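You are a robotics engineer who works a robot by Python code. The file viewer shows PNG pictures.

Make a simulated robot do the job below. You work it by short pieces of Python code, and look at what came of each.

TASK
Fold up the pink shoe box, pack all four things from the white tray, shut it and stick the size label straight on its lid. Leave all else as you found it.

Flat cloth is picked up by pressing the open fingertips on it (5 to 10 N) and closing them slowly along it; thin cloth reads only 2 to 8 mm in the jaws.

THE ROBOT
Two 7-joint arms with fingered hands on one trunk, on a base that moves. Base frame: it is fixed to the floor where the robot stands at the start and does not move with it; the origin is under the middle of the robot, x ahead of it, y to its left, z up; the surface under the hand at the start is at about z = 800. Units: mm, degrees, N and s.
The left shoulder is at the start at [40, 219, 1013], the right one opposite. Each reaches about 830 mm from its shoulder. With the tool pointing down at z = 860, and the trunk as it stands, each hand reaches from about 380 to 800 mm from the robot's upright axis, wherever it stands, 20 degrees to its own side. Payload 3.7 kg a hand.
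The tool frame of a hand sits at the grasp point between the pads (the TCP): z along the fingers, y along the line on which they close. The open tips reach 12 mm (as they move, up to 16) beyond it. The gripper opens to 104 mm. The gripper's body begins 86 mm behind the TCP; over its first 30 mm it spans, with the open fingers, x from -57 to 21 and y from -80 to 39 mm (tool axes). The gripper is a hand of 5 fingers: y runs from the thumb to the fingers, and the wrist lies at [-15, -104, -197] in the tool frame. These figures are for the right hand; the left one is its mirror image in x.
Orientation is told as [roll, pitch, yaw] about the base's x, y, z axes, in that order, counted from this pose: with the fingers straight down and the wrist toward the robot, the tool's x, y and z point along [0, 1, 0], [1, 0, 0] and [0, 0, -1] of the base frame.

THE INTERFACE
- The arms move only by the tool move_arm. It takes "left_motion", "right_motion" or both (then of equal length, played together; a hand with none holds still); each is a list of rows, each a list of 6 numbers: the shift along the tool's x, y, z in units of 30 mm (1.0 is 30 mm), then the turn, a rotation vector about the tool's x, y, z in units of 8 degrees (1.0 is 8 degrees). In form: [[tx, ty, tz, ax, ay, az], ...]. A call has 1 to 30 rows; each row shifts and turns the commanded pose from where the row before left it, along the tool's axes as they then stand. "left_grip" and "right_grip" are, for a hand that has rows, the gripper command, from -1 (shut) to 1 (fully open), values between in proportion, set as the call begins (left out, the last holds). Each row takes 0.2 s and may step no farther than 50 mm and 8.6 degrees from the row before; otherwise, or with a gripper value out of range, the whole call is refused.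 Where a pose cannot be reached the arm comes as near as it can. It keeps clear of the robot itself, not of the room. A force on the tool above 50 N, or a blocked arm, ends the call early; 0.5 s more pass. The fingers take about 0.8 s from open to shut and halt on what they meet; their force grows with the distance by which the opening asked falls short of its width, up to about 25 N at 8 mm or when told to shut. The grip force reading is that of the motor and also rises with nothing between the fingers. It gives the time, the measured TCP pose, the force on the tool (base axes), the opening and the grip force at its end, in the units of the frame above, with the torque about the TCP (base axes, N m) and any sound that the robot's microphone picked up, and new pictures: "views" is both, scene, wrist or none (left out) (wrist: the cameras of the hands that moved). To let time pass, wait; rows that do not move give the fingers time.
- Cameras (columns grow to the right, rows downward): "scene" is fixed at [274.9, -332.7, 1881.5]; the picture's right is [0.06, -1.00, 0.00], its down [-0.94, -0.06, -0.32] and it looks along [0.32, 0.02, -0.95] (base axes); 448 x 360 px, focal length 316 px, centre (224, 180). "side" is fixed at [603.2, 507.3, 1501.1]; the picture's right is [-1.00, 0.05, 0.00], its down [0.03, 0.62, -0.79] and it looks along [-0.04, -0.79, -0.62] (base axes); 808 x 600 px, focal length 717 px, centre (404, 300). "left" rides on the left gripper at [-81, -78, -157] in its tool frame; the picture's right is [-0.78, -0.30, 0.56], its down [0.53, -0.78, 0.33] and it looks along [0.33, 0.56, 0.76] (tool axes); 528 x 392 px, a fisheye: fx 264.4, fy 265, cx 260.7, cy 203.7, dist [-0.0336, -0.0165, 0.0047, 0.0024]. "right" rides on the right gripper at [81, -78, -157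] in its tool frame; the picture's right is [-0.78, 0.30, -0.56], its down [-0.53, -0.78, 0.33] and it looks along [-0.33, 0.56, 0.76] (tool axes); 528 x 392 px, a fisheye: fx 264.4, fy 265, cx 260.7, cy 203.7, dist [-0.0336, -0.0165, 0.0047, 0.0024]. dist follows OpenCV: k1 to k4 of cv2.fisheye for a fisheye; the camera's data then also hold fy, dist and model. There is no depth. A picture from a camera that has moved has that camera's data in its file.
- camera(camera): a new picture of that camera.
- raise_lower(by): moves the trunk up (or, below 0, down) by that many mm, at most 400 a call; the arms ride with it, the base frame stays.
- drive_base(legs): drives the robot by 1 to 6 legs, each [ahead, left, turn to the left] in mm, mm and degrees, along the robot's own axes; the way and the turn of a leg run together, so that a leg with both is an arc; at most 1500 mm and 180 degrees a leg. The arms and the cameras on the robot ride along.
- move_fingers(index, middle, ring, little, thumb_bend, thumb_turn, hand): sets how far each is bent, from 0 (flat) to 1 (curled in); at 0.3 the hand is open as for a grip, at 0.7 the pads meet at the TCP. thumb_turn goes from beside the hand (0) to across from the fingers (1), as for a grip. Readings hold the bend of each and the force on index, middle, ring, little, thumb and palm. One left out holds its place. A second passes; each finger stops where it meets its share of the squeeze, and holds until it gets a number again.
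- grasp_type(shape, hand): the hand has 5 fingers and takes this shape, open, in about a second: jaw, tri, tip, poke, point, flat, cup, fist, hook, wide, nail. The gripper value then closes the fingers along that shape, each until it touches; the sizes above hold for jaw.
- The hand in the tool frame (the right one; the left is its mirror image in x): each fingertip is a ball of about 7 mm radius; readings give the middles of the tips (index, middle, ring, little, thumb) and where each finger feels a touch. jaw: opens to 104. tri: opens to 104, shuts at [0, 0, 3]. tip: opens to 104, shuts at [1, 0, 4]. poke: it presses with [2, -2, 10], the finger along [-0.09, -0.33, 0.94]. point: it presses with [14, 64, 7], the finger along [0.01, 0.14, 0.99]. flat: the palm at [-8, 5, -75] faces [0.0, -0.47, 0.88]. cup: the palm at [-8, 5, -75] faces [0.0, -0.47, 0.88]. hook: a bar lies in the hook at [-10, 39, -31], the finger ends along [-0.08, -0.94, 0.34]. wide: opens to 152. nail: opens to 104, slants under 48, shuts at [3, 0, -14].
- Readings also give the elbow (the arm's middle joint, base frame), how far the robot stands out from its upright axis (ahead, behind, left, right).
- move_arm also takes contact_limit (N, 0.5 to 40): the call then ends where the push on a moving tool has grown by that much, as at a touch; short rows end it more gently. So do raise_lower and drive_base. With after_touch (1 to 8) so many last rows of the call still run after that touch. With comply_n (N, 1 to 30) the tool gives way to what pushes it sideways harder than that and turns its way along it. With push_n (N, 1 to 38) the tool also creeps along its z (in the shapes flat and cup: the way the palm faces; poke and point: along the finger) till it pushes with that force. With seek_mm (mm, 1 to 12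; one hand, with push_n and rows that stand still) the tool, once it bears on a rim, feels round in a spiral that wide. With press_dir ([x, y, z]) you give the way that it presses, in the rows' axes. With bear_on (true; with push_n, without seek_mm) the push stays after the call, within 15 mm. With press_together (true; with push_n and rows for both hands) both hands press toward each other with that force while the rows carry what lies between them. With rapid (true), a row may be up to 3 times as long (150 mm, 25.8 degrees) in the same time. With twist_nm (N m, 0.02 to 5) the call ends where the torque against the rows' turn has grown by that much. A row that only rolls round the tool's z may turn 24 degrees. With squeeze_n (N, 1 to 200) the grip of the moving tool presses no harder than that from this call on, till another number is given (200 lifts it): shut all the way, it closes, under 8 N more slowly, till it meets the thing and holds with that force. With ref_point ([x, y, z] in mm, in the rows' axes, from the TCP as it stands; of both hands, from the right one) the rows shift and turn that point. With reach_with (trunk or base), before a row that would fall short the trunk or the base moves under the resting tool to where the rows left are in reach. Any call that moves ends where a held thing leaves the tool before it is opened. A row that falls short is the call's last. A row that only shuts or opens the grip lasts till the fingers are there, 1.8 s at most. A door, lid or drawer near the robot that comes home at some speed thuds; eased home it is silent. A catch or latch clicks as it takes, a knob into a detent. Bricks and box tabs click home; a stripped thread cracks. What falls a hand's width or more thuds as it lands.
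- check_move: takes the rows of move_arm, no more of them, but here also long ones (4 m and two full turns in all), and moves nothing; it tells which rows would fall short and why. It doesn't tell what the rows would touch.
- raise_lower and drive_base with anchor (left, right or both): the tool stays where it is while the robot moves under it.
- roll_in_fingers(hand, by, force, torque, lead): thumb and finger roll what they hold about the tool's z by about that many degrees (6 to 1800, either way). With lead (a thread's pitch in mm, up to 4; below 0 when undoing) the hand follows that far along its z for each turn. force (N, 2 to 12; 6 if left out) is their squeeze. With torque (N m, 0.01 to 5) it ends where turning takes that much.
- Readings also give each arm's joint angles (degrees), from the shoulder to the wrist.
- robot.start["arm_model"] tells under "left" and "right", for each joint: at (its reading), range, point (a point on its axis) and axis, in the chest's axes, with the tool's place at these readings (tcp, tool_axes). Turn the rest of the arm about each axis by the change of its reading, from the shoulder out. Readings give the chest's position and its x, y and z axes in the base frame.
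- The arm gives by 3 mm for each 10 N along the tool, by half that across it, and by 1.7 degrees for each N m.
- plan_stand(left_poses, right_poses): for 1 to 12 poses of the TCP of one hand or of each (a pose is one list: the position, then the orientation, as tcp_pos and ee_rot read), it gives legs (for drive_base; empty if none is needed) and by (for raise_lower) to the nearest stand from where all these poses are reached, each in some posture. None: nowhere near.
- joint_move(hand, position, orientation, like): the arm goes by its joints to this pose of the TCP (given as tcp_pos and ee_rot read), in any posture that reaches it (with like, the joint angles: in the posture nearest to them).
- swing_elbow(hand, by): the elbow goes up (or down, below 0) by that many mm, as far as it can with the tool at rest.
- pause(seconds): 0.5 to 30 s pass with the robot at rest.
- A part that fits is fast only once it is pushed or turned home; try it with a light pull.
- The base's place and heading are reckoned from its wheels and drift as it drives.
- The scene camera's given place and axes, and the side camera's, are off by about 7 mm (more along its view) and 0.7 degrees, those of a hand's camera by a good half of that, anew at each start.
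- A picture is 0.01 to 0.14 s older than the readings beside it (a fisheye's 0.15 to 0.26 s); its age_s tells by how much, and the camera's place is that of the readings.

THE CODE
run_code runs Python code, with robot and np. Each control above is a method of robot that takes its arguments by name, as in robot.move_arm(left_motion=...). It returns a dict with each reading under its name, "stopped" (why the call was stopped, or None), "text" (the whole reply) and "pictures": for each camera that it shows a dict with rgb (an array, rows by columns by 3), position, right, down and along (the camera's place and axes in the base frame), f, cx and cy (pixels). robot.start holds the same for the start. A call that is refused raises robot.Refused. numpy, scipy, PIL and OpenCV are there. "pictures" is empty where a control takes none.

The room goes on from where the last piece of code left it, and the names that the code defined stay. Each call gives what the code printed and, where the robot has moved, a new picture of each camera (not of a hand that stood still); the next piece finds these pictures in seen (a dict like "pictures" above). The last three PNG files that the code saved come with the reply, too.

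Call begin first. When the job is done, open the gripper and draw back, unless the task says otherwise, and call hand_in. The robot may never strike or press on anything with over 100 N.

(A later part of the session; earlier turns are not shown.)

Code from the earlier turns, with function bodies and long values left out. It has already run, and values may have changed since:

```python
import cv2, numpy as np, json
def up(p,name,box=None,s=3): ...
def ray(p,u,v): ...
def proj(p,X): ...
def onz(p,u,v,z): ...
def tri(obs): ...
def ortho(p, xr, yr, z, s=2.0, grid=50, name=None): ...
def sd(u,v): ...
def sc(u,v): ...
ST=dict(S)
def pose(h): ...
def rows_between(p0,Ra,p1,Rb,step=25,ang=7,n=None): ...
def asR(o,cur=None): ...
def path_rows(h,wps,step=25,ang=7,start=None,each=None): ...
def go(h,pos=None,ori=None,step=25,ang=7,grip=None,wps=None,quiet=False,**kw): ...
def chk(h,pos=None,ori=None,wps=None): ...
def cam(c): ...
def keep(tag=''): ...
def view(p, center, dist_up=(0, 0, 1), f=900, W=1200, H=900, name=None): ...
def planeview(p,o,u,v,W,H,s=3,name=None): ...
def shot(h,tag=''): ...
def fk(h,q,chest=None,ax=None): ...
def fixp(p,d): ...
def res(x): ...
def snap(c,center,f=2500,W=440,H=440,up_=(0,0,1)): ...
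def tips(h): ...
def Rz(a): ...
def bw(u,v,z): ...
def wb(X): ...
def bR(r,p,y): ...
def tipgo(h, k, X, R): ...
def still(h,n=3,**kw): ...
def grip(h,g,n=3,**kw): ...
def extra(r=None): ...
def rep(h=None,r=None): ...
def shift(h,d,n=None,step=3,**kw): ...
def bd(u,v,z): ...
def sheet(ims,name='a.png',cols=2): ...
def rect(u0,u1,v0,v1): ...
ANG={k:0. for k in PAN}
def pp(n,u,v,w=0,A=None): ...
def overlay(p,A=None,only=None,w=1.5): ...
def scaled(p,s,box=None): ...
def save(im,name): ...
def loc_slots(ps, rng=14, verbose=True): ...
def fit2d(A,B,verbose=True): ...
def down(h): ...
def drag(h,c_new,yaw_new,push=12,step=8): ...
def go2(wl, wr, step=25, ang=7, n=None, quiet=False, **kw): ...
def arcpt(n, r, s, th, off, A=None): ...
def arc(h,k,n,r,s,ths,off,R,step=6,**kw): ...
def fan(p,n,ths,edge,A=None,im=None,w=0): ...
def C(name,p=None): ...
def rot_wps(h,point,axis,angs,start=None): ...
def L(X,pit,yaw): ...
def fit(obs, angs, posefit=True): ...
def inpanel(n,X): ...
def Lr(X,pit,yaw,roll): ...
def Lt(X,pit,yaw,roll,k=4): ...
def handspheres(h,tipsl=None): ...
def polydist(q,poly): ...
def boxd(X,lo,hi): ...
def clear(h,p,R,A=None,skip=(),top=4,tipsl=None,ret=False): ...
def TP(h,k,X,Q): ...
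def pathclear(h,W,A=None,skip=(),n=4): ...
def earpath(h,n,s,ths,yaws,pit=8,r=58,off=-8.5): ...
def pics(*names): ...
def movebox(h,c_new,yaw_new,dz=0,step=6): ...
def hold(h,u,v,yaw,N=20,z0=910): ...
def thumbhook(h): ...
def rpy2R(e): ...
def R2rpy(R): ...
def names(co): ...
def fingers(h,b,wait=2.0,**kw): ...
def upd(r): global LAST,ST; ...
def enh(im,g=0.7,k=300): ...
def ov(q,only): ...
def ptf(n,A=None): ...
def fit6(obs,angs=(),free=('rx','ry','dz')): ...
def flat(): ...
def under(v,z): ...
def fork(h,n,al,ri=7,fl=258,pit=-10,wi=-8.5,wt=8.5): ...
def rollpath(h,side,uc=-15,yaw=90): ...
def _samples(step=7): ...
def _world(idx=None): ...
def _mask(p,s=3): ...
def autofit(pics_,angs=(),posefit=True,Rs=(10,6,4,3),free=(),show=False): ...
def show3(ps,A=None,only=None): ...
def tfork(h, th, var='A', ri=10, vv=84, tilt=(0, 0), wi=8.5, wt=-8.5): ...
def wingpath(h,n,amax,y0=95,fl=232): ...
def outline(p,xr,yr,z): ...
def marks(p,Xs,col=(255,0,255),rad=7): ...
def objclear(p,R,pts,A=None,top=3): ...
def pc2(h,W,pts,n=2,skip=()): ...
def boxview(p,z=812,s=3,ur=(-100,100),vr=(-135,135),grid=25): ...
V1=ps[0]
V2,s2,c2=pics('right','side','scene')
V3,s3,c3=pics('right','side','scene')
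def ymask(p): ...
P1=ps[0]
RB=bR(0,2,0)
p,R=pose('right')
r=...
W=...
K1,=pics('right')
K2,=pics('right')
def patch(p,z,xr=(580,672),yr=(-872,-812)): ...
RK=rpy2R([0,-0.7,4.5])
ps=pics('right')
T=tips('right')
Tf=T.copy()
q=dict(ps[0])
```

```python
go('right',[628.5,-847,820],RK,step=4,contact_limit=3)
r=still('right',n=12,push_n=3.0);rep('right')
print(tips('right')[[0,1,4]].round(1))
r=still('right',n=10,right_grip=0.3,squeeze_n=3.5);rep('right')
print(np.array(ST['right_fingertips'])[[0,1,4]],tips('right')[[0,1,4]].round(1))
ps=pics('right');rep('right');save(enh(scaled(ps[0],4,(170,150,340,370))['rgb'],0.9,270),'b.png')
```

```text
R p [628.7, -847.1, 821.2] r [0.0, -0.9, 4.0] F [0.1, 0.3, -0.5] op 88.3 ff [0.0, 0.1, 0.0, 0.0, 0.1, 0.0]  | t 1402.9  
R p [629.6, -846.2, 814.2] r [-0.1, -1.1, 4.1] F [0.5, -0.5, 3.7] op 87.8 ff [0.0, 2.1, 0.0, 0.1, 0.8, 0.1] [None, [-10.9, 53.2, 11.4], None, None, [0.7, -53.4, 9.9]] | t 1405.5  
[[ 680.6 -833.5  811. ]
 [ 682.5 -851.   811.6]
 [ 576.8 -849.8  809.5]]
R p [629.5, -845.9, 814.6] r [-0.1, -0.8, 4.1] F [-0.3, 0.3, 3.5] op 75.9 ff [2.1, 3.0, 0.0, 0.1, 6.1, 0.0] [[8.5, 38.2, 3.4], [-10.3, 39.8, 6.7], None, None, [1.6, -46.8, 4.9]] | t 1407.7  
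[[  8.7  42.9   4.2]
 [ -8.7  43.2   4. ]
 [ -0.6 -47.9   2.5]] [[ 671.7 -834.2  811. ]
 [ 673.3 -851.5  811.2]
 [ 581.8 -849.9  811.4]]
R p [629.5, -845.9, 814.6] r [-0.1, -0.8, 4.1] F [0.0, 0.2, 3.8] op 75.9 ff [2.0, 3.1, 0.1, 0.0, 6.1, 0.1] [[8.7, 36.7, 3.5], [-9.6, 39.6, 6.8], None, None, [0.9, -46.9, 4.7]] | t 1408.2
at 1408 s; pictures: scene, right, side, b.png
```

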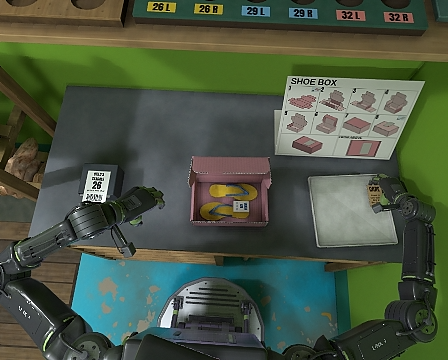

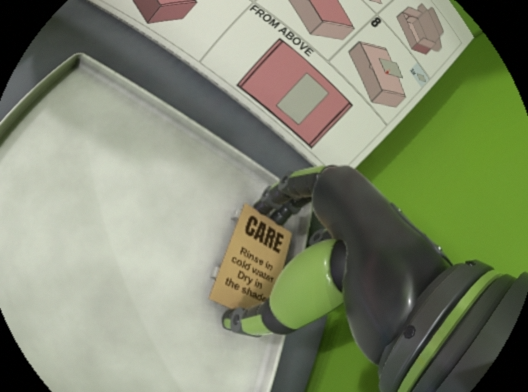

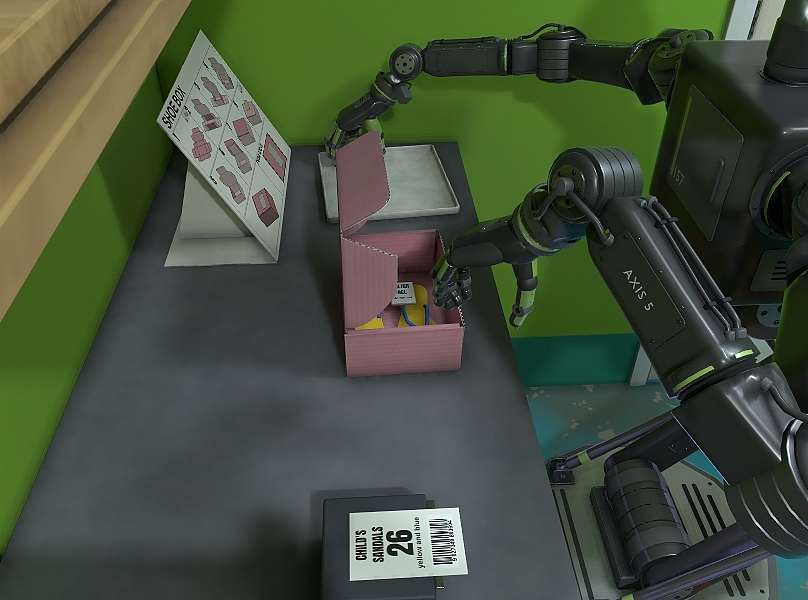

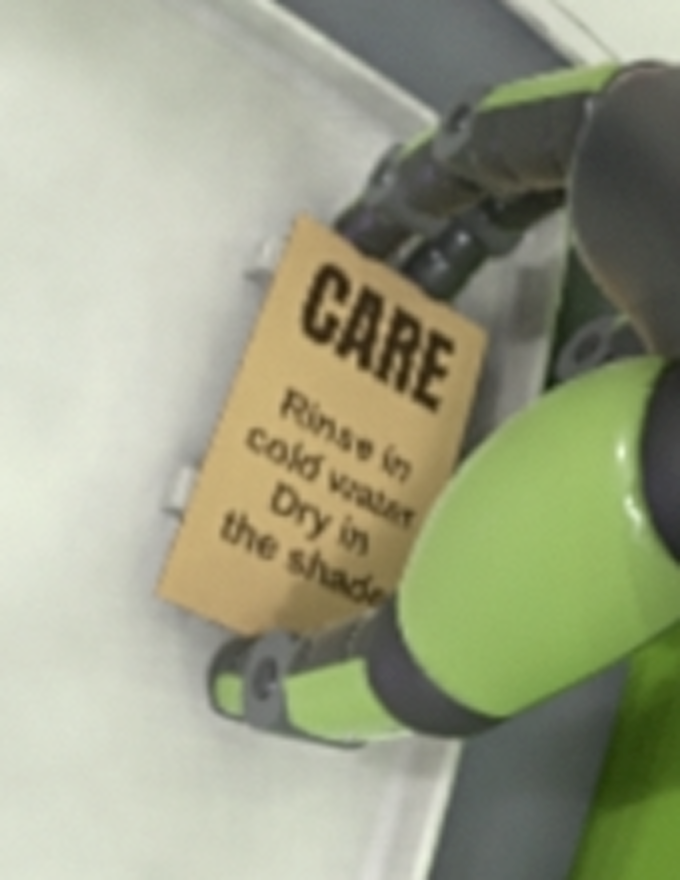

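```python
r=shift('right',[0,0,9],n=4);rep('right')
upd(robot.pause(seconds=1.5));rep('right')
if ST['right_opening']>72:
    p,R=pose('right')
    r=go('right',wps=[([600,-770,826],R),([560,-720,832],R)],step=8)
ps=pics('right','side');rep('right')
sheet([enh(scaled(ps[0],4,(170,150,340,370))['rgb'],0.9,270),scaled(ps[1],8,(355,110,440,220))['rgb']],'b.png')
```

```text
R p [629.4, -845.3, 822.7] r [0.0, -0.8, 4.2] F [0.7, -0.2, 0.0] op 76.1 ff [2.3, 2.2, 0.0, 0.0, 4.5, 0.0] [[9.0, 38.3, 2.9], [-8.1, 38.0, 3.7], None, None, [0.7, -41.5, 1.8]] | t 1409.5  
R p [629.3, -845.5, 822.6] r [0.0, -0.8, 4.2] F [0.8, 0.2, 0.5] op 76.1 ff [2.3, 2.2, 0.0, 0.0, 4.5, 0.0] [[8.8, 38.3, 3.6], [-8.4, 37.6, 3.0], None, None, [-1.1, -41.8, 0.7]] | t 1411.0  
R p [560.9, -721.3, 831.0] r [-0.1, -0.8, 4.2] F [-0.3, 0.1, 0.0] op 76.1 ff [2.3, 2.2, 0.0, 0.0, 4.4, 0.1] [[9.4, 38.2, 3.2], [-9.4, 38.2, 2.8], None, None, [-0.1, -41.7, 1.2]] | t 1415.5  
R p [560.8, -721.0, 830.9] r [0.0, -0.8, 4.2] F [-0.2, 0.0, -0.4] op 76.1 ff [2.3, 2.1, 0.1, 0.0, 4.3, 0.1] [[9.9, 38.3, 2.9], [-8.6, 38.0, 3.0], None, None, [0.5, -42.8, 0.4]] | t 1416.0
at 1416 s; pictures: scene, right, side, b.png
```

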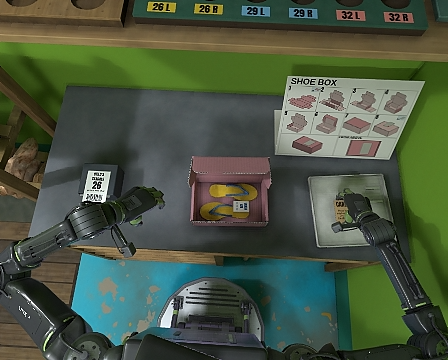

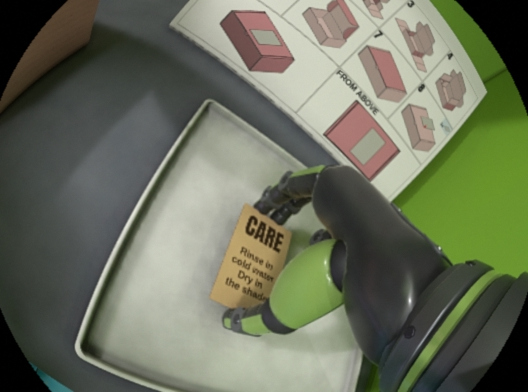

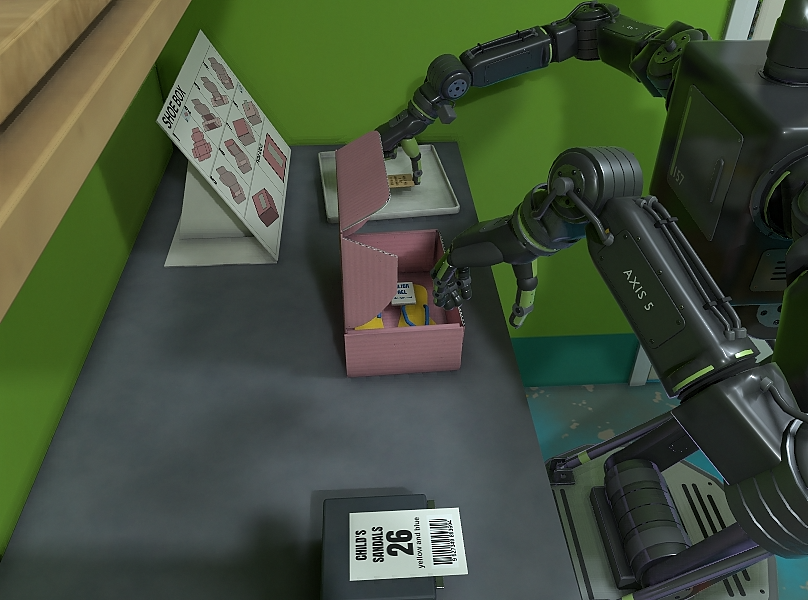

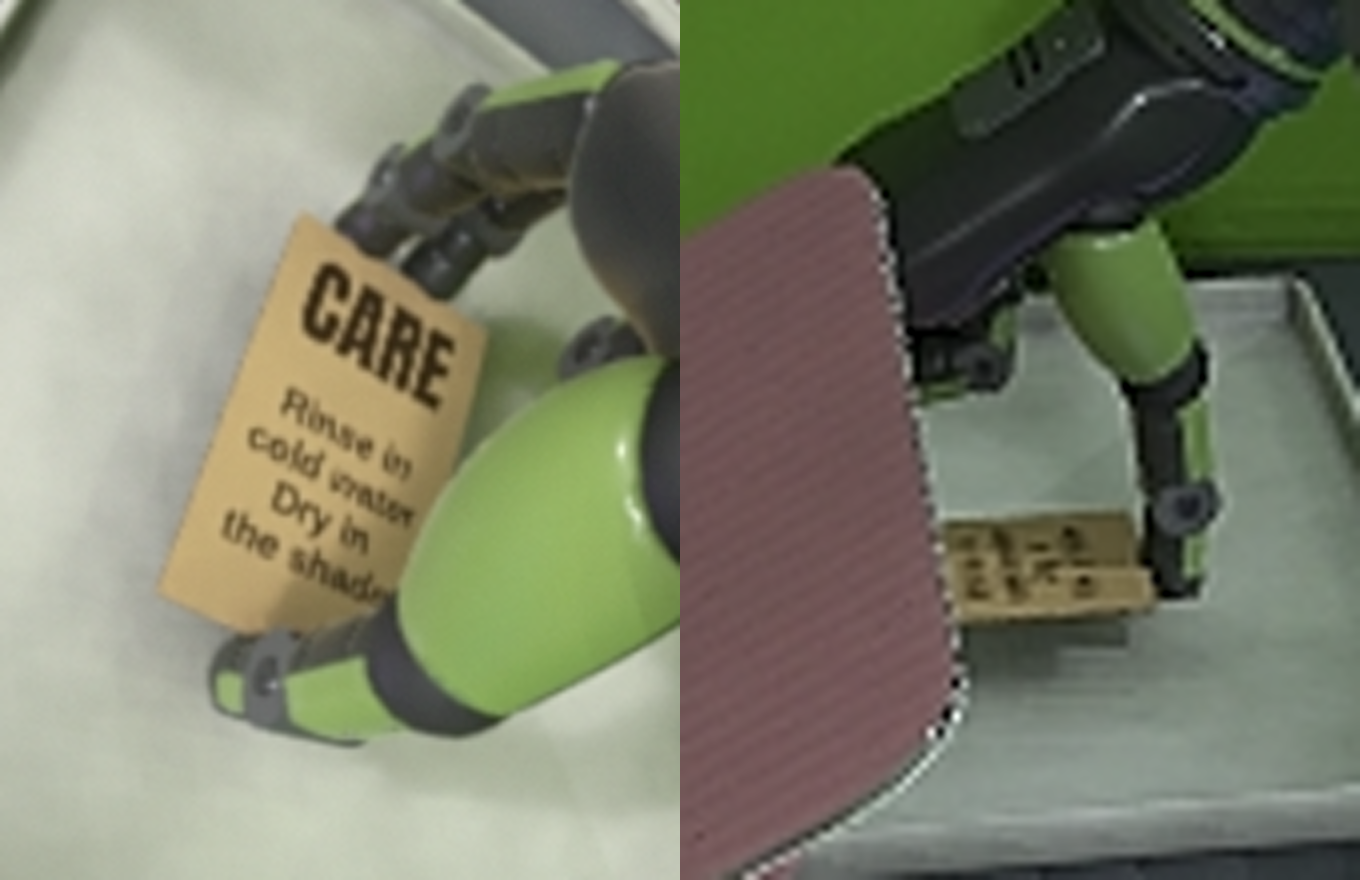

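```python
RB=bR(0,-0.5,0)
W=[([530,-660,865],RB),(bw(-65,-230,915),RB),(bw(-72,-150,918),RB),(bw(-70,0,918),RB),(bw(-2,8,900),RB)]
pathclear('right',W+[(bw(-2,8,830),RB)],n=2)
r=go('right',wps=W,step=12,ang=3)
if not r['stopped']: r=go('right',bw(-2,8,845),RB,step=6,contact_limit=3)
ps=pics('right','side','scene');rep('right');show3(ps)
```

```text
f0/tray:15 th/tray:15 f1/tray:15
   f0/tray:32 f1/tray:32 th/tray:32
--
   f1/tray:57 th/tray:57 f0/tray:58
   f1/tray:90 th/tray:92 f0/OR:94
--
   f0/OR:58 f0/SR:58 f0/WR:59
   f0/WR:26 f0/SR:29 f0/OR:29
--
   f1/WR:27 f2/WR:37 f1/SR:38
   th/F:41 f0/F:56 f1/F:56
--
   th/F:17 f1/lid:44 f0/lid:48
   f1/lid:10 f0/lid:15 th/F:27
--
   f1/lid:10 f1/B:14 f0/lid:15
   f1/B:11 f1/lid:13 f0/B:15
--
R p [562.6, -328.5, 898.6] r [-0.3, -0.4, 3.5] F [0.3, -0.7, -0.3] op 73.6 ff [2.1, 2.0, 0.0, 0.1, 4.2, 0.0] [[8.7, 37.9, 1.8], [-10.3, 37.5, 3.2], None, None, [-1.3, -41.4, 1.6]] | t 1426.2  
R p [561.0, -328.3, 845.7] r [0.2, -0.3, 3.2] F [0.8, -0.7, 0.7] op 75.6 ff [2.1, 2.0, 0.1, 0.1, 4.2, 0.0] [[9.3, 38.1, 1.9], [-10.3, 37.6, 2.9], None, None, [-0.4, -42.5, 1.4]] | t 1428.8  
R p [560.9, -328.7, 845.4] r [0.3, -0.3, 3.2] F [0.6, 0.0, 0.1] op 73.0 ff [2.4, 1.9, 0.0, 0.0, 4.5, 0.0] [[8.3, 38.8, 1.9], [-8.9, 38.6, 3.1], None, None, [-0.6, -42.3, 0.7]] | t 1429.3
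at 1429 s; pictures: scene, right, side, a.png
```

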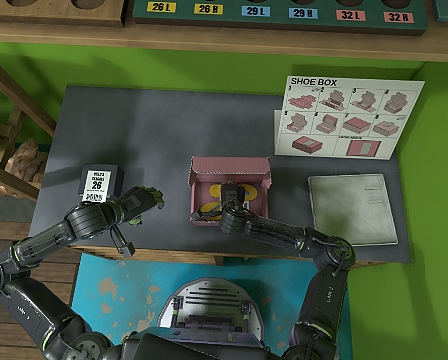

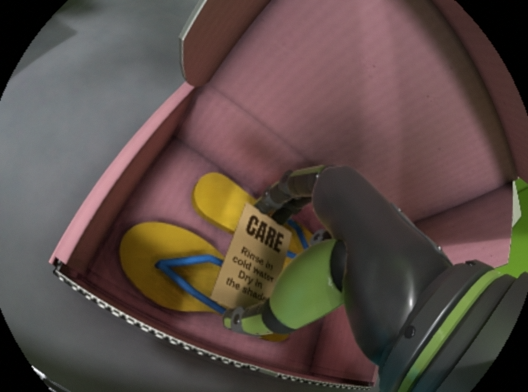

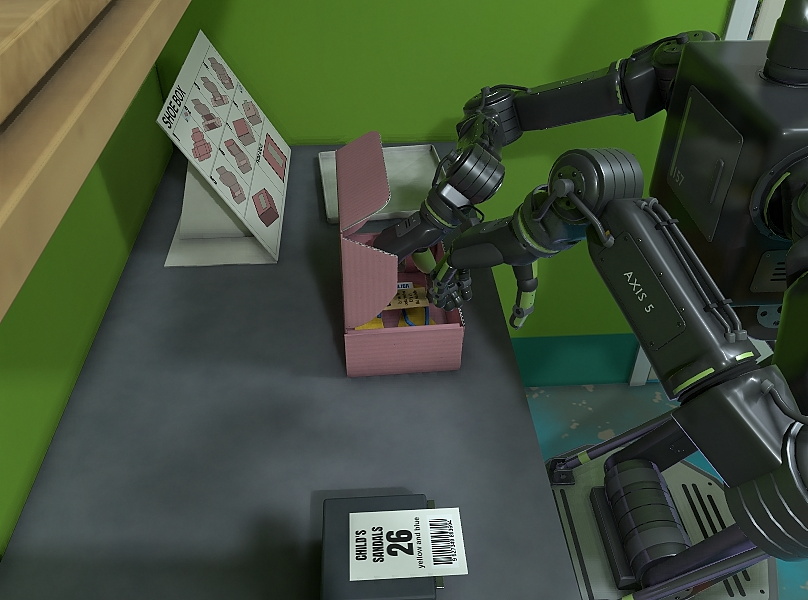

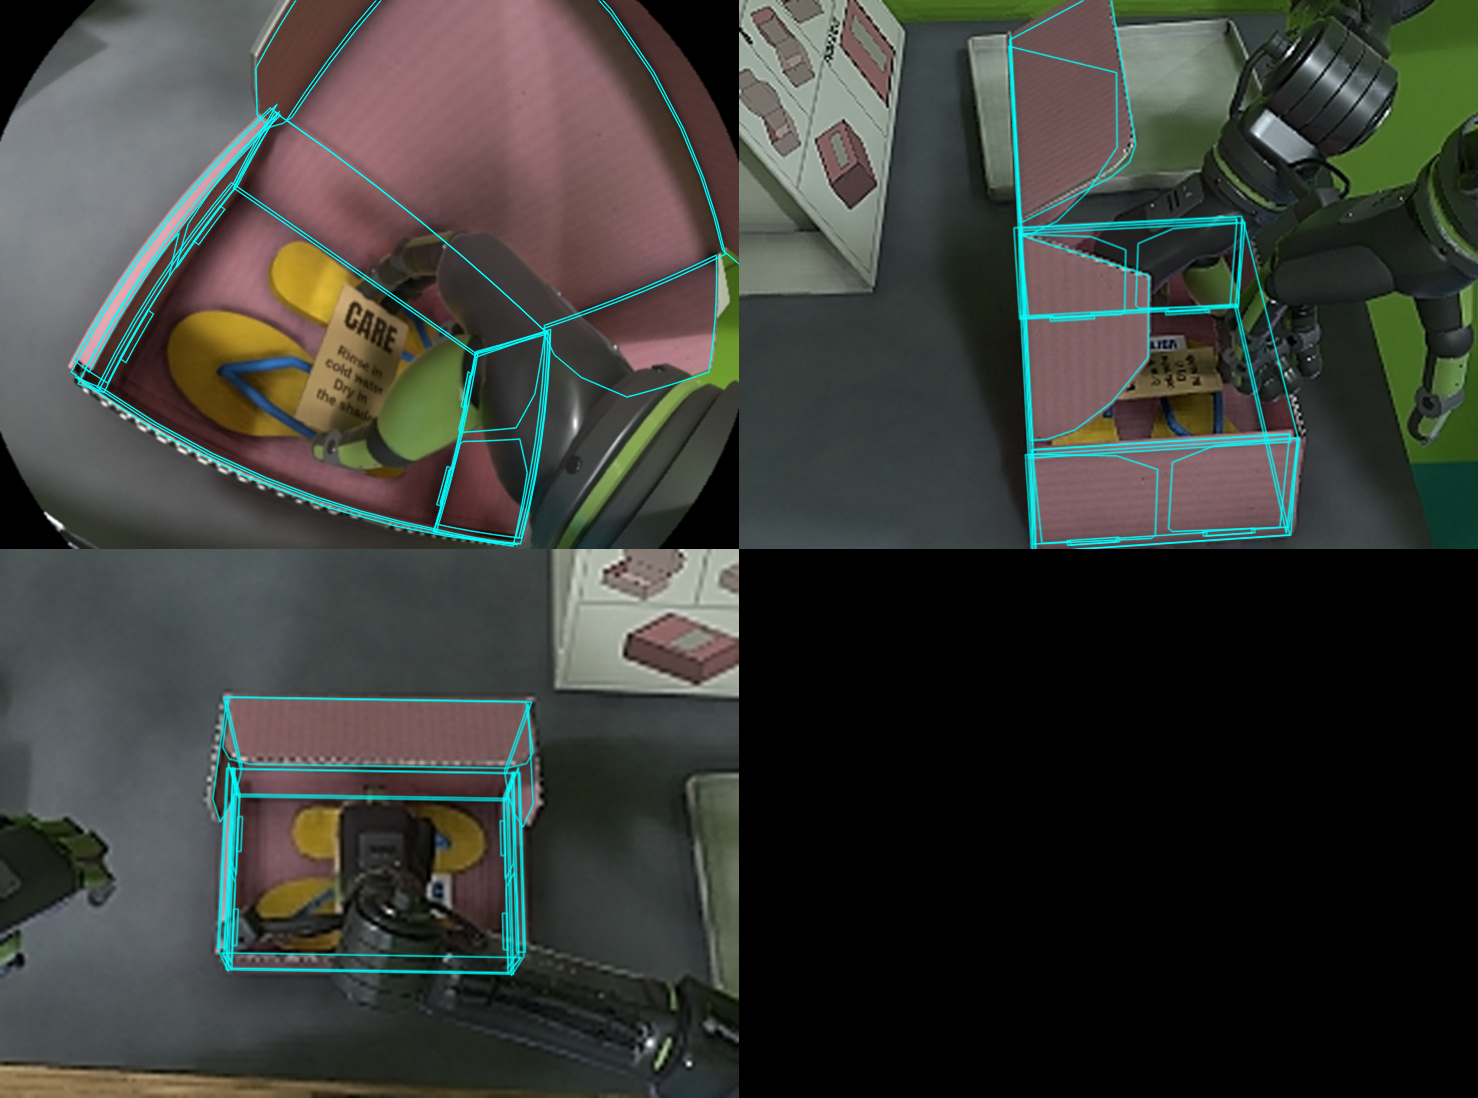

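```python
r=go('right',bw(-2,2,828),RB,step=2,contact_limit=1.5)
p,R=pose('right');print(wb(p))
shift('right',[0,0,1],n=1)
grip('right',0.7,n=6);rep('right')
r=go('right',p+[0,0,25],R,step=4,contact_limit=2)
if not r['stopped']: r=go('right',wps=[(bw(-4,2,900),R),(bw(-40,2,915),R),(bw(-110,0,930),R)],step=10,contact_limit=3)
ps=pics('right','side','scene');rep('right')
sheet([enh(boxview(ps[0],818)),enh(boxview(ps[2],816))])
```

```text
R p [560.9, -333.8, 831.4] r [0.2, -0.7, 3.2] F [-0.1, -0.2, 0.1] op 73.7 ff [2.3, 1.8, 0.0, 0.0, 4.9, 0.0] [[8.1, 38.2, 1.3], [-9.2, 38.1, 2.4], None, None, [-0.4, -43.2, 1.7]] | t 1432.0 STOP stopped in row 10 (right hand): the force on the tool changed by as much as was asked; the 
[ -3.2   2.4 831.4]
R p [562.9, -333.8, 832.3] r [0.2, -0.8, 3.2] F [0.4, 0.2, -0.4] op 91.0 ff [0.1, 0.0, 0.0, 0.0, 0.0, 0.0]  | t 1434.4  
R p [561.0, -334.4, 856.2] r [0.3, -0.8, 3.2] F [0.5, 0.8, 0.1] op 91.0 ff [0.0, 0.0, 0.1, 0.0, 0.1, 0.0]  | t 1436.2  
R p [452.9, -340.5, 928.9] r [-0.2, -0.7, 3.3] F [0.9, 0.2, -0.6] op 91.0 ff [0.0, 0.0, 0.1, 0.0, 0.1, 0.1]  | t 1442.8  
R p [453.1, -340.5, 929.0] r [-0.3, -0.7, 3.3] F [-0.7, 0.0, 0.2] op 91.0 ff [0.0, 0.1, 0.0, 0.0, 0.0, 0.0]  | t 1443.3
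at 1443 s; pictures: scene, right, side, a.png
```

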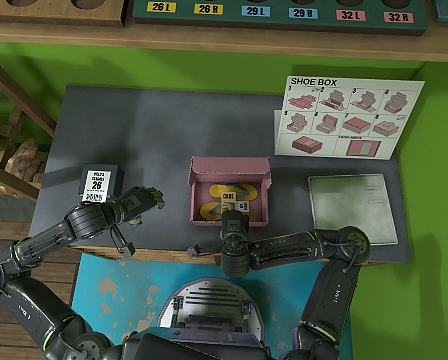

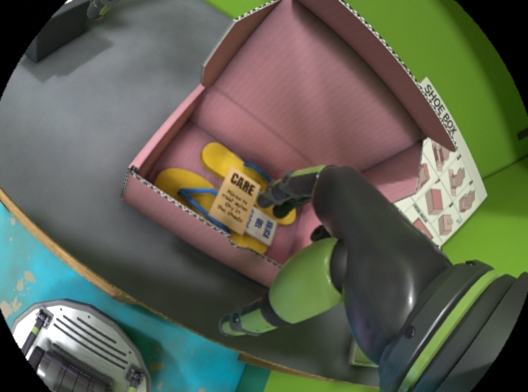

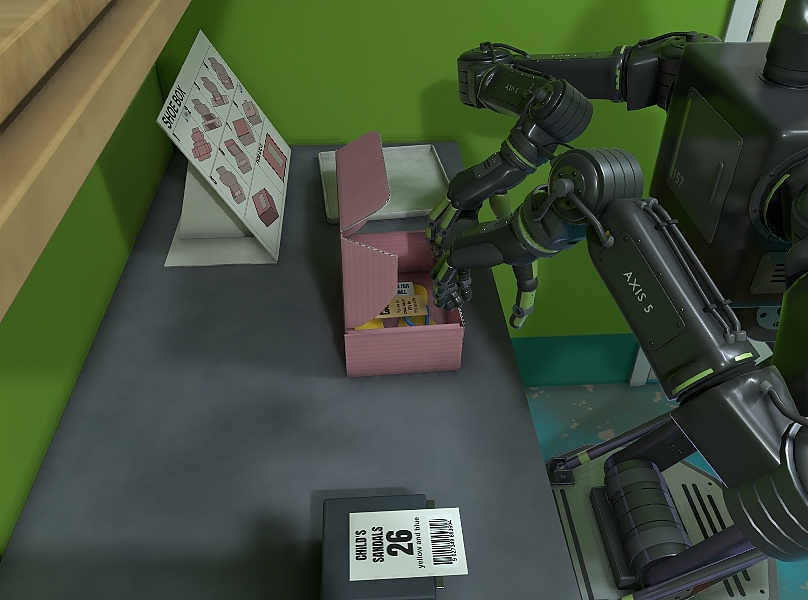

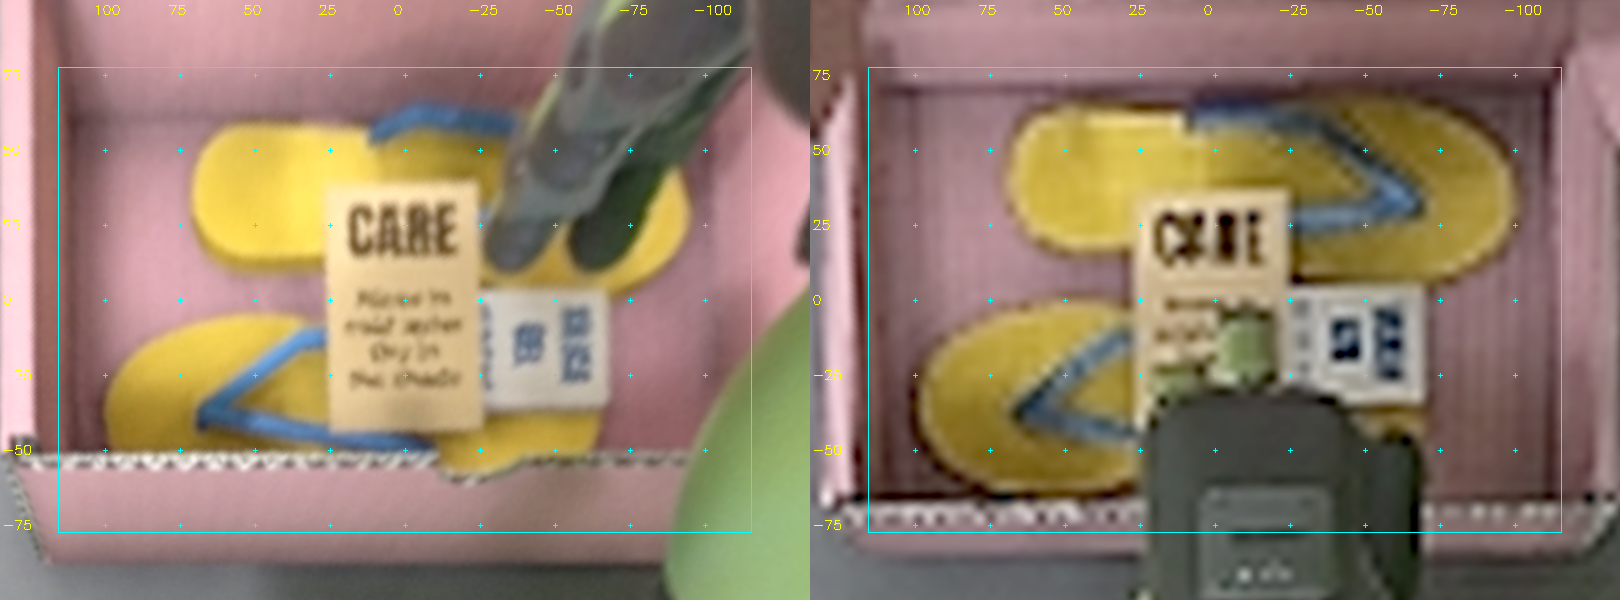

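```python
go('right',bw(-150,-20,950),bR(0,-10,0),step=20)
upd(robot.grasp_type(shape='jaw',hand='right'));grip('right',0.36,n=4,squeeze_n=200)
ps=pics('right','side','scene','left');rep()
autofit(ps,angs=('F','B','lid','tuck','WL','WR'))
show3(ps);print(ST['right_fingertips'],ST['left_fingertips'],ST['chest position'],ST['left_elbow'],ST['right_elbow'])
```

```text
R p [429.1, -353.9, 944.3] r [0.2, -6.2, 2.7] F [1.1, -0.6, -0.9] op 91.0 ff [0.1, 0.0, 0.0, 0.0, 0.0, 0.0]  | t 1444.2  {'right hand out of reach, approached as far as the arm can': 'row 3 (row 3: joint 4 at its end (1 is at the shoulder); short by 16.0 mm and 3.0 degrees)'}
L p [467.3, -114.0, 999.8] r [0.3, 0.2, -41.3] F [0.2, 0.1, -0.2] op 56.6 ff [0.1, 0.1, 0.0, 0.0, 0.0, 0.0]  | R p [428.8, -353.9, 944.4] r [0.1, -6.1, 2.8] F [-0.1, -0.6, -0.1] op 70.8 ff [0.0, 0.0, 0.0, 0.0, 0.0, 0.1]  | t 1447.0  
fit c [ 564.1 -336.1] yaw 3.0 {} {'F': 89.0, 'B': 90.7, 'lid': 0.2, 'tuck': 61.5, 'WL': 84.2, 'WR': 84.6} n [164, 401, 304, 253] med 0.47
[[5.4, 42.4, 4.3], [-10.5, 43.0, 3.8], [-28.3, 42.9, 0.7], [-43.0, 45.2, -12.9], [0.3, -44.3, 2.8]] [[-6.0, 34.5, 3.8], [10.9, 36.0, 3.6], [26.7, 36.8, 0.2], [43.4, 38.0, -12.3], [0.2, -36.1, 3.1]] [78.2, -289.7, 1116.3] [276.0, 199.3, 1068.9] [403.3, -651.8, 1097.5]
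at 1447 s; pictures: scene, right, side, a.png
```

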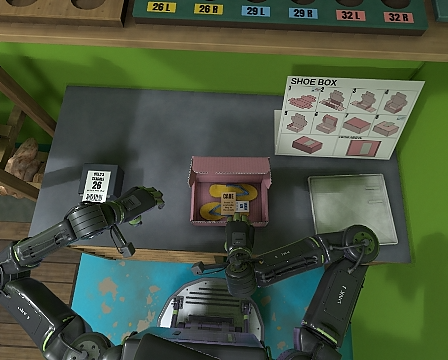

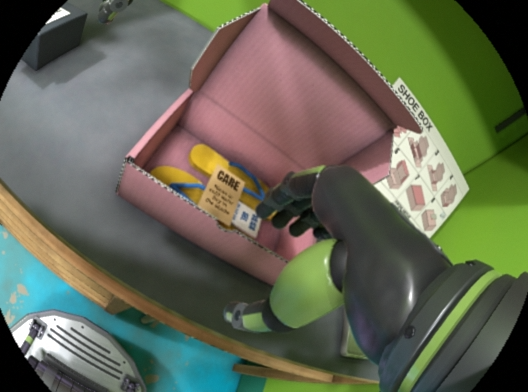

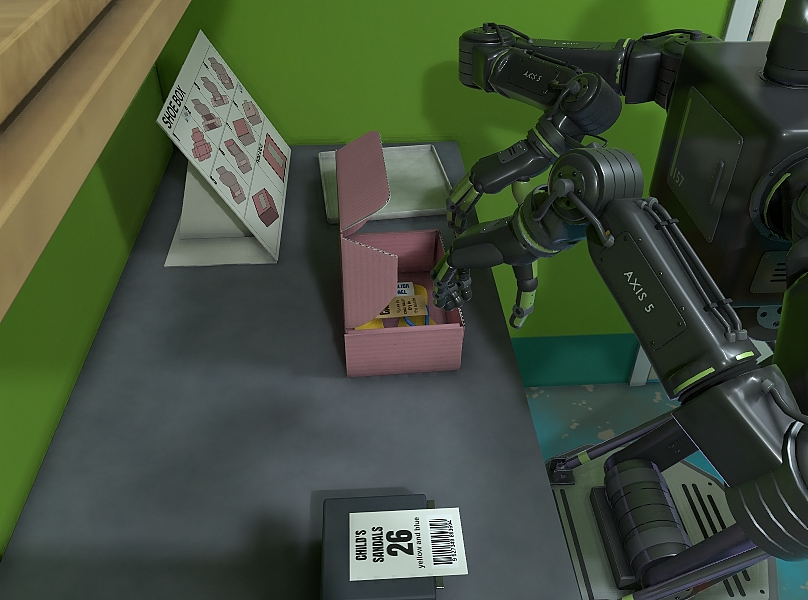

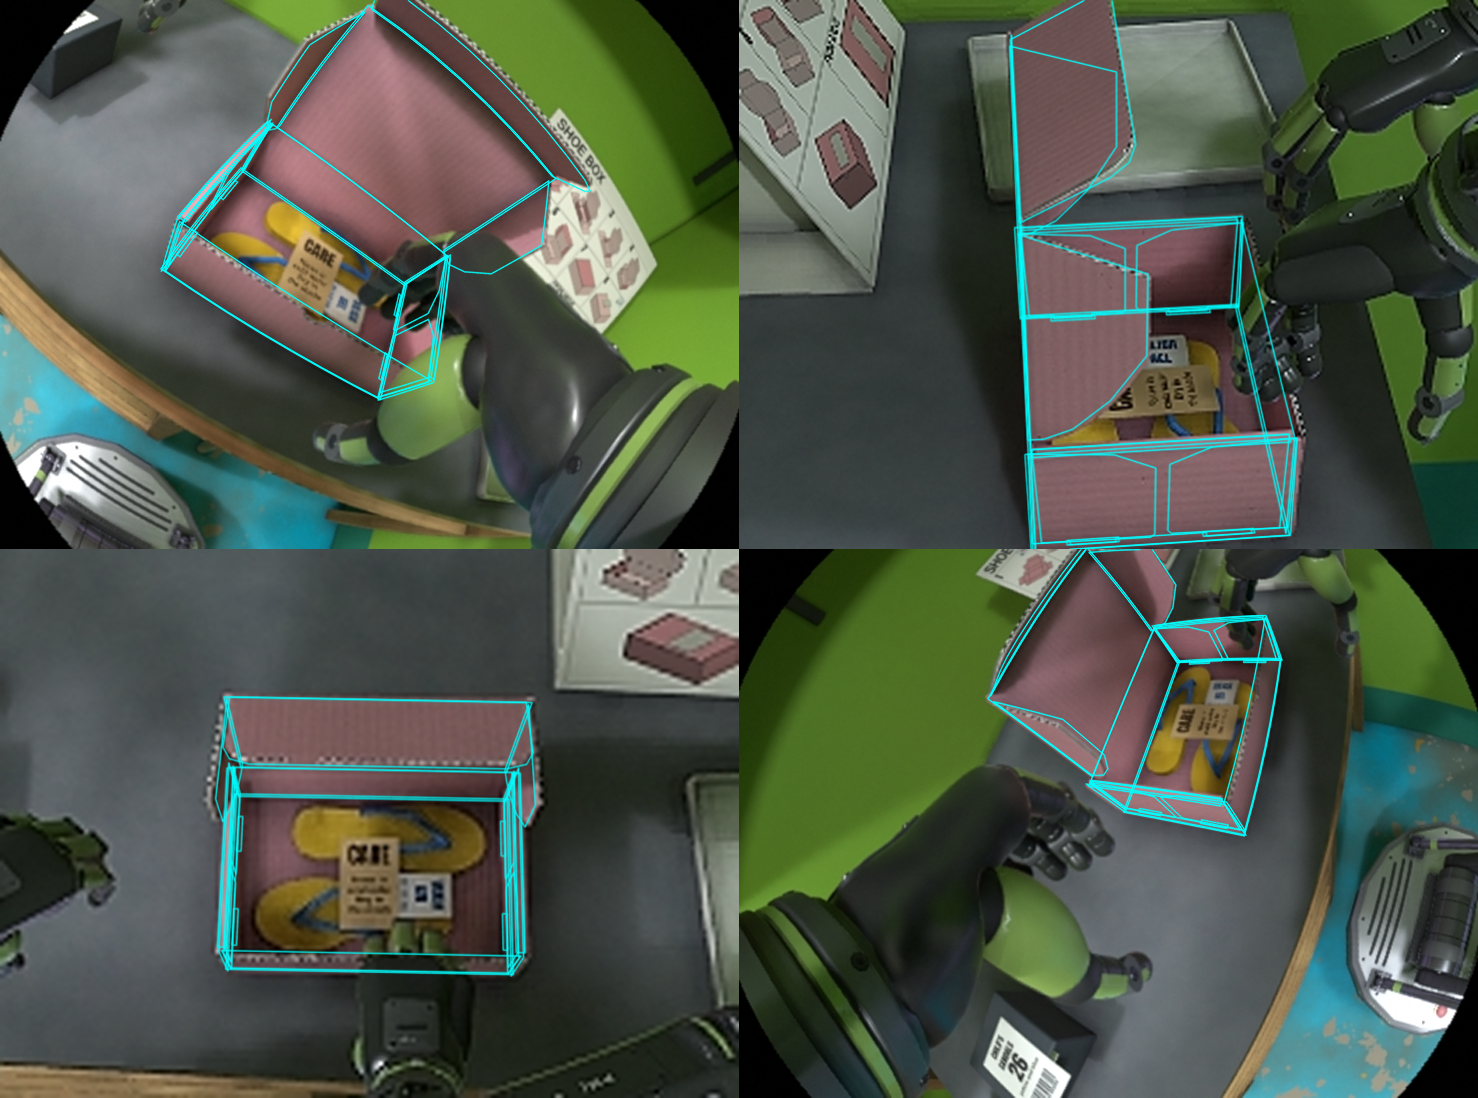

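```python
ims=[]
for p_,X in((ps[1],pp('F',-157,100)),(ps[0],pp('F',-157,70)),(ps[3],pp('F',-157,60))):
    c_=proj(p_,X)[0];x0,y0=int(c_[0]-30),int(c_[1]-30)
    q=scaled(p_,9,(x0,y0,x0+60,y0+60));im=enh(q['rgb']).copy()
    for Fa,col in((90,(0,255,255)),(87,(0,255,0)),(84,(255,255,0))):
        A=dict(ANG);A['F']=Fa
        L=np.array([pp('F',-157,v_,0,A) for v_ in np.linspace(20,119.5,12)])
        for t in proj(q,L): cv2.circle(im,(int(t[0]),int(t[1])),2,col,-1)
    ims.append(im)
sheet(ims,cols=3)
print(wb(pp('B',156.5,0)),wb(pp('lid',310,0)),wb(pp('tuck',382,0)),wb(pp('F',-157,0)))
def gable(phi,tau,H=(78,879),r=50,rad=8.5):
    H=np.array(H,float);a=np.radians(phi);b=np.radians(phi+tau)
    dl=np.array([-np.sin(a),np.cos(a)]);nl=np.array([np.cos(a),np.sin(a)])
    dt=np.array([-np.sin(b),np.cos(b)]);nt=np.array([np.cos(b),np.sin(b)])
    E=H+153.5*dl
    return dict(H=H,E=E,tip=E+72*dt,th=E+r*dt+nt*(1.5+rad),c=E+r*dt,dl=dl,nl=nl,dt=dt,nt=nt)
def hand4(phi,tau,pitch=None,H=(78,879),r=50,v=8,gap=0):
    g=gable(phi,tau,H,r);T=np.array(ST['right_fingertips']);th=T[4];f=(T[0]+T[1])/2
    def pos(pt):
        R=rpy2R([0,pt,0]);P=np.array([g['th'][0],v,g['th'][1]])-R@th
        X=P+R@f;return P,(X[[0,2]]-g['H'])@g['nl']-9.5-gap,153.5-(X[[0,2]]-g['H'])@g['dl']
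    if pitch is None:
        pts=np.arange(20,-60,-0.25);pitch=pts[np.argmin([abs(pos(t)[1]) for t in pts])]
    P,d,s=pos(pitch)
    return bw(*P),bR(0,pitch,0),pitch,d,s,g
for phi in(0,5,10,15,20,25,30,35,40,45):
    tau=62
    for _ in range(20):
        g=gable(phi,tau);M=min(0.25*phi/30,0.25)+0.02*(phi>15)-0.025*np.sin(np.radians(phi));F_=max(M,0)/(78-g['c'][0]);tau=62+F_*(g['E'][0]-g['c'][0])/0.25*30
    o=hand4(phi,tau,0);print(phi,round(tau,1),'F %.1f'%(F_*1000),wb(o[0]).round(0),'finger gap %.0f at %.0f'%o[3:5])
for phi,tau in((45,70),(48,78),(52,88),(56,97),(59,101),(62,101),(65,100),(68,99)):
    o=hand4(phi,tau);print(phi,tau,wb(o[0]).round(0),'pitch',o[2],'s %.0f'%o[4],'tip',o[5]['tip'].round(1),'thumb',o[5]['th'].round(0))
```

```text
[ 78.1  -0.  879. ] [  75.8   -0.  1032.5] [  12.    -0.  1065.9] [-80.4  -0.  879.5]
0 62.0 F 0.0 [  83.    8. 1068.] finger gap 38 at -31
5 65.7 F 0.7 [  65.    8. 1061.] finger gap 36 at -21
10 68.1 F 1.0 [  49.    8. 1053.] finger gap 33 at -12
15 69.9 F 1.3 [  34.    8. 1044.] finger gap 31 at -3
20 72.4 F 1.7 [  19.    8. 1034.] finger gap 27 at 6
25 73.3 F 1.9 [   7.    8. 1024.] finger gap 24 at 14
30 74.0 F 2.1 [  -5.    8. 1012.] finger gap 20 at 21
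35 72.8 F 1.9 [ -16.    8. 1002.] finger gap 16 at 27
40 71.8 F 1.7 [-27.   8. 990.] finger gap 12 at 32
45 70.9 F 1.6 [-36.   8. 978.] finger gap 7 at 37
45 70 [-36.   8. 973.] pitch 6.5 s 42 tip [-95.8 957.1] thumb [-80. 975.]
48 78 [-38.   8. 963.] pitch 0.75 s 46 tip [-94.3 939.4] thumb [-82. 960.]
52 88 [-39.   8. 949.] pitch -5.75 s 52 tip [-89.2 918.3] thumb [-83. 942.]
56 97 [-38.   8. 936.] pitch -10.75 s 59 tip [-81.9 900.7] thumb [-81. 925.]
59 101 [-38.   8. 928.] pitch -13.75 s 62 tip [-78.2 890.4] thumb [-80. 914.]
62 101 [-40.   8. 922.] pitch -16.75 s 62 tip [-78.6 882.2] thumb [-82. 906.]
65 100 [-43.   8. 916.] pitch -19.75 s 62 tip [-79.8 874.3] thumb [-84. 898.]
68 99 [-46.   8. 910.] pitch -22.75 s 61 tip [-80.5 866.3] thumb [-85. 890.]
at 1447 s; pictures: a.png
```

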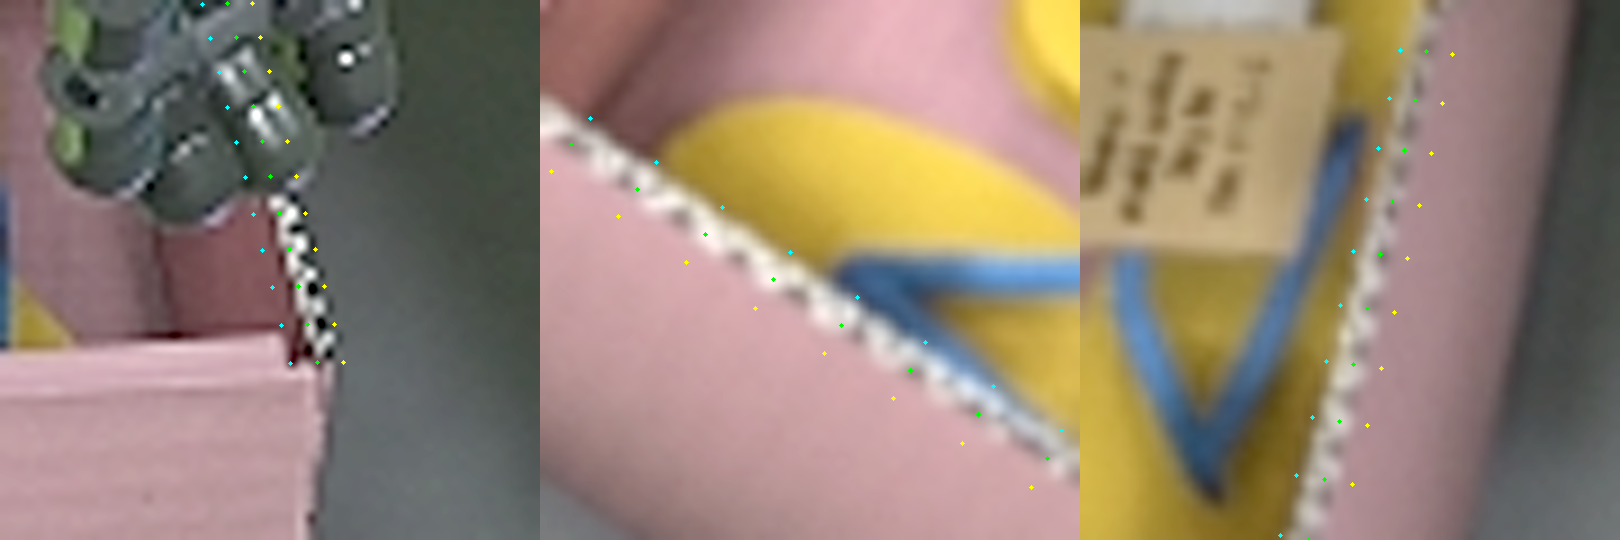

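```python
ANG['F']=87.0
PH1=[(0,62),(5,65.5),(10,68),(15,70),(20,72),(25,73),(30,73.5),(35,73),(40,72),(45,71)]
P1W=[hand4(a,b,0,v=0)[:2] for a,b in PH1]
PH2=[(48,78),(52,88),(56,97),(59,101),(62,101),(65,100),(67,99.5)]
P2W=[hand4(a,b,v=0)[:2] for a,b in PH2]
Wap=[(bw(-100,0,1000),bR(0,0,0)),(bw(-90,0,1100),bR(0,0,0)),(bw(83,0,1100),bR(0,0,0)),(P1W[0][0]+[0,0,8],P1W[0][1])]
pathclear('right',Wap,n=2)
r=chk('right',wps=Wap+P1W+P2W)
for (a,b),(p_,R_) in zip(PH1+PH2,P1W+P2W):
    A=dict(ANG);A['lid']=a-0.7;A['tuck']=b;print(a,b,clear('right',p_,R_,A))
if 'every row' in r['text']: go('right',wps=Wap,step=20)
```

```text
f1/tuck:79 f0/F:82 f1/F:83
   f1/tuck:50 f2/tuck:54 f0/tuck:55
--
   f1/tuck:40 f0/tuck:44 f2/tuck:45
   f1/tuck:56 f0/tuck:57 f2/tuck:59
--
   f0/tuck:30 f1/tuck:31 f2/tuck:33
   th/tuck:31 th/lid:65 f0/lid:71
--
   th/tuck:20 th/lid:55 f0/lid:62
   th/tuck:9 th/lid:45 f0/lid:54
--
every row is in reach
right fingertips at the last pose, as now bent (base frame): [[561.0, -330.0, 924.0], [562.0, -347.0, 924.0], [562.0, -364.0, 927.0], [560.0, -379.0, 941.0], [482.0, -340.0, 893.0]]
0 62 th/tuck:0 th/lid:42 f0/tuck:47 f0/lid:47
5 65.5 th/tuck:0 f0/tuck:40 f0/lid:40 f1/tuck:41
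10 68 th/tuck:0 f0/lid:35 f0/tuck:35 f1/tuck:36
15 70 th/tuck:0 f0/lid:31 f0/tuck:31 f1/lid:31
20 72 th/tuck:0 f0/lid:27 f0/tuck:28 f1/lid:28
25 73 th/tuck:0 f0/lid:24 f1/lid:25 f2/lid:26
30 73.5 th/tuck:0 f0/lid:20 f1/lid:21 f2/lid:22
35 73 th/tuck:0 f0/lid:16 f1/lid:17 f2/lid:19
40 72 th/tuck:0 f0/lid:12 f1/lid:13 f2/lid:15
45 71 th/tuck:0 f0/lid:7 f1/lid:8 f2/lid:10
48 78 f0/lid:0 th/tuck:1 f1/lid:1 f2/lid:3
52 88 f0/lid:0 th/tuck:1 f1/lid:1 f2/lid:3
56 97 f0/lid:0 th/tuck:1 f1/lid:1 f2/lid:3
59 101 f0/lid:-0 th/tuck:1 f1/lid:1 f2/lid:3
62 101 f0/lid:-0 th/tuck:1 f1/lid:1 f2/lid:3
65 100 f0/lid:-0 th/tuck:1 f1/lid:1 f2/lid:3
67 99.5 f0/lid:-0 th/tuck:1 f1/lid:1 f2/lid:3
R p [648.8, -331.6, 1077.0] r [-0.4, -0.3, 3.1] F [-0.1, -0.3, -0.9] op 70.7 ff [0.1, 0.0, 0.0, 0.0, 0.1, 0.0]  | t 1452.2
at 1452 s; pictures: scene, right, side
```

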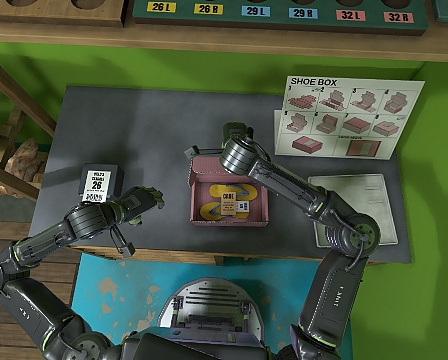

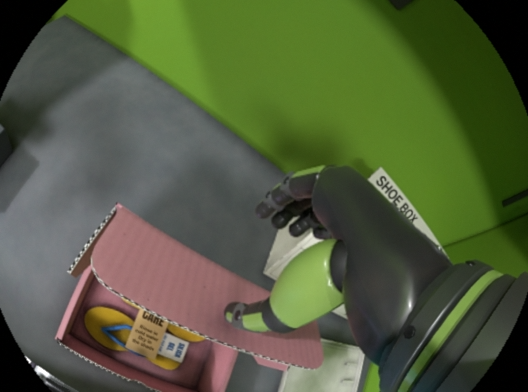

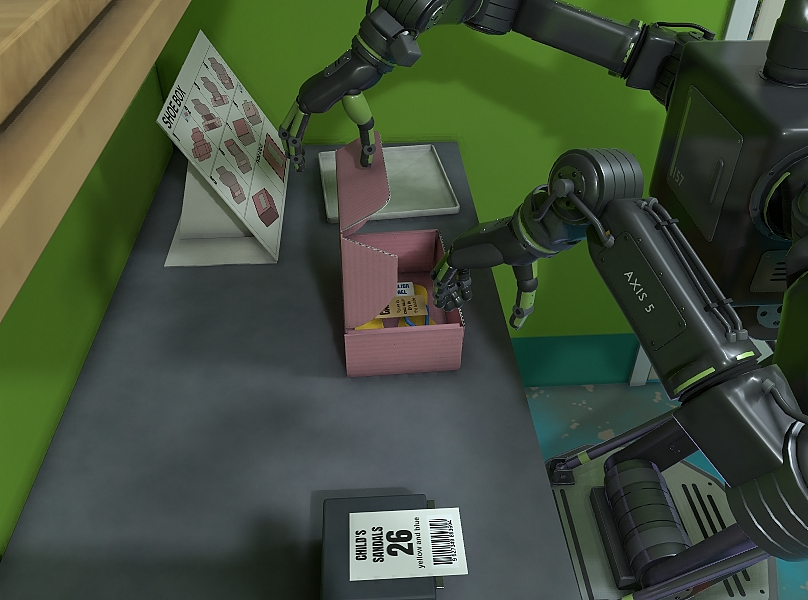

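```python
def look(angs=('lid','tuck','WL','WR','B'),names=('right','side','scene','left'),posefit=True,Rs=(6,4,3)):
    global ps
    ps=pics(*names);rep()
    autofit(ps,angs=angs,posefit=posefit,Rs=Rs);show3(ps)
    print('mean F',ST['right_mean force'],'phi %.1f'%(ANG['B']+ANG['lid']-90),'tip',wb(pp('tuck',382,0)).round(1))
r=go('right',wps=[(P1W[0][0]-[0,0,1],P1W[0][1])]+P1W[1:5],step=4,contact_limit=4)
ANG['lid']=19;ANG['tuck']=72
look()
```

```text
R p [582.5, -334.5, 1033.6] r [0.2, 0.0, 3.1] F [0.1, -0.1, 1.8] op 68.3 ff [0.0, 0.0, 0.1, 0.0, 1.6, 0.0] [None, None, None, None, [4.2, -47.5, 11.0]] | t 1457.2  
L p [467.3, -114.0, 999.8] r [0.3, 0.2, -41.3] F [-0.1, 0.3, -0.2] op 56.6 ff [0.0, 0.1, 0.0, 0.0, 0.1, 0.0]  | R p [580.9, -334.3, 1034.3] r [0.2, 0.0, 3.1] F [0.5, 0.5, 0.9] op 69.0 ff [0.0, 0.0, 0.1, 0.0, 1.1, 0.0] [None, None, None, None, [4.6, -46.9, 10.8]] | t 1457.7  
fit c [ 563.9 -335.8] yaw 3.0 {} {'lid': 18.5, 'tuck': 72.1, 'WL': 85.3, 'WR': 86.1, 'B': 90.8} n [98, 268, 316, 275] med 0.52
mean F [0.04, 0.42, 1.71] phi 19.4 tip [ -45.     0.  1021.9]
at 1458 s; pictures: scene, right, side, a.png
```

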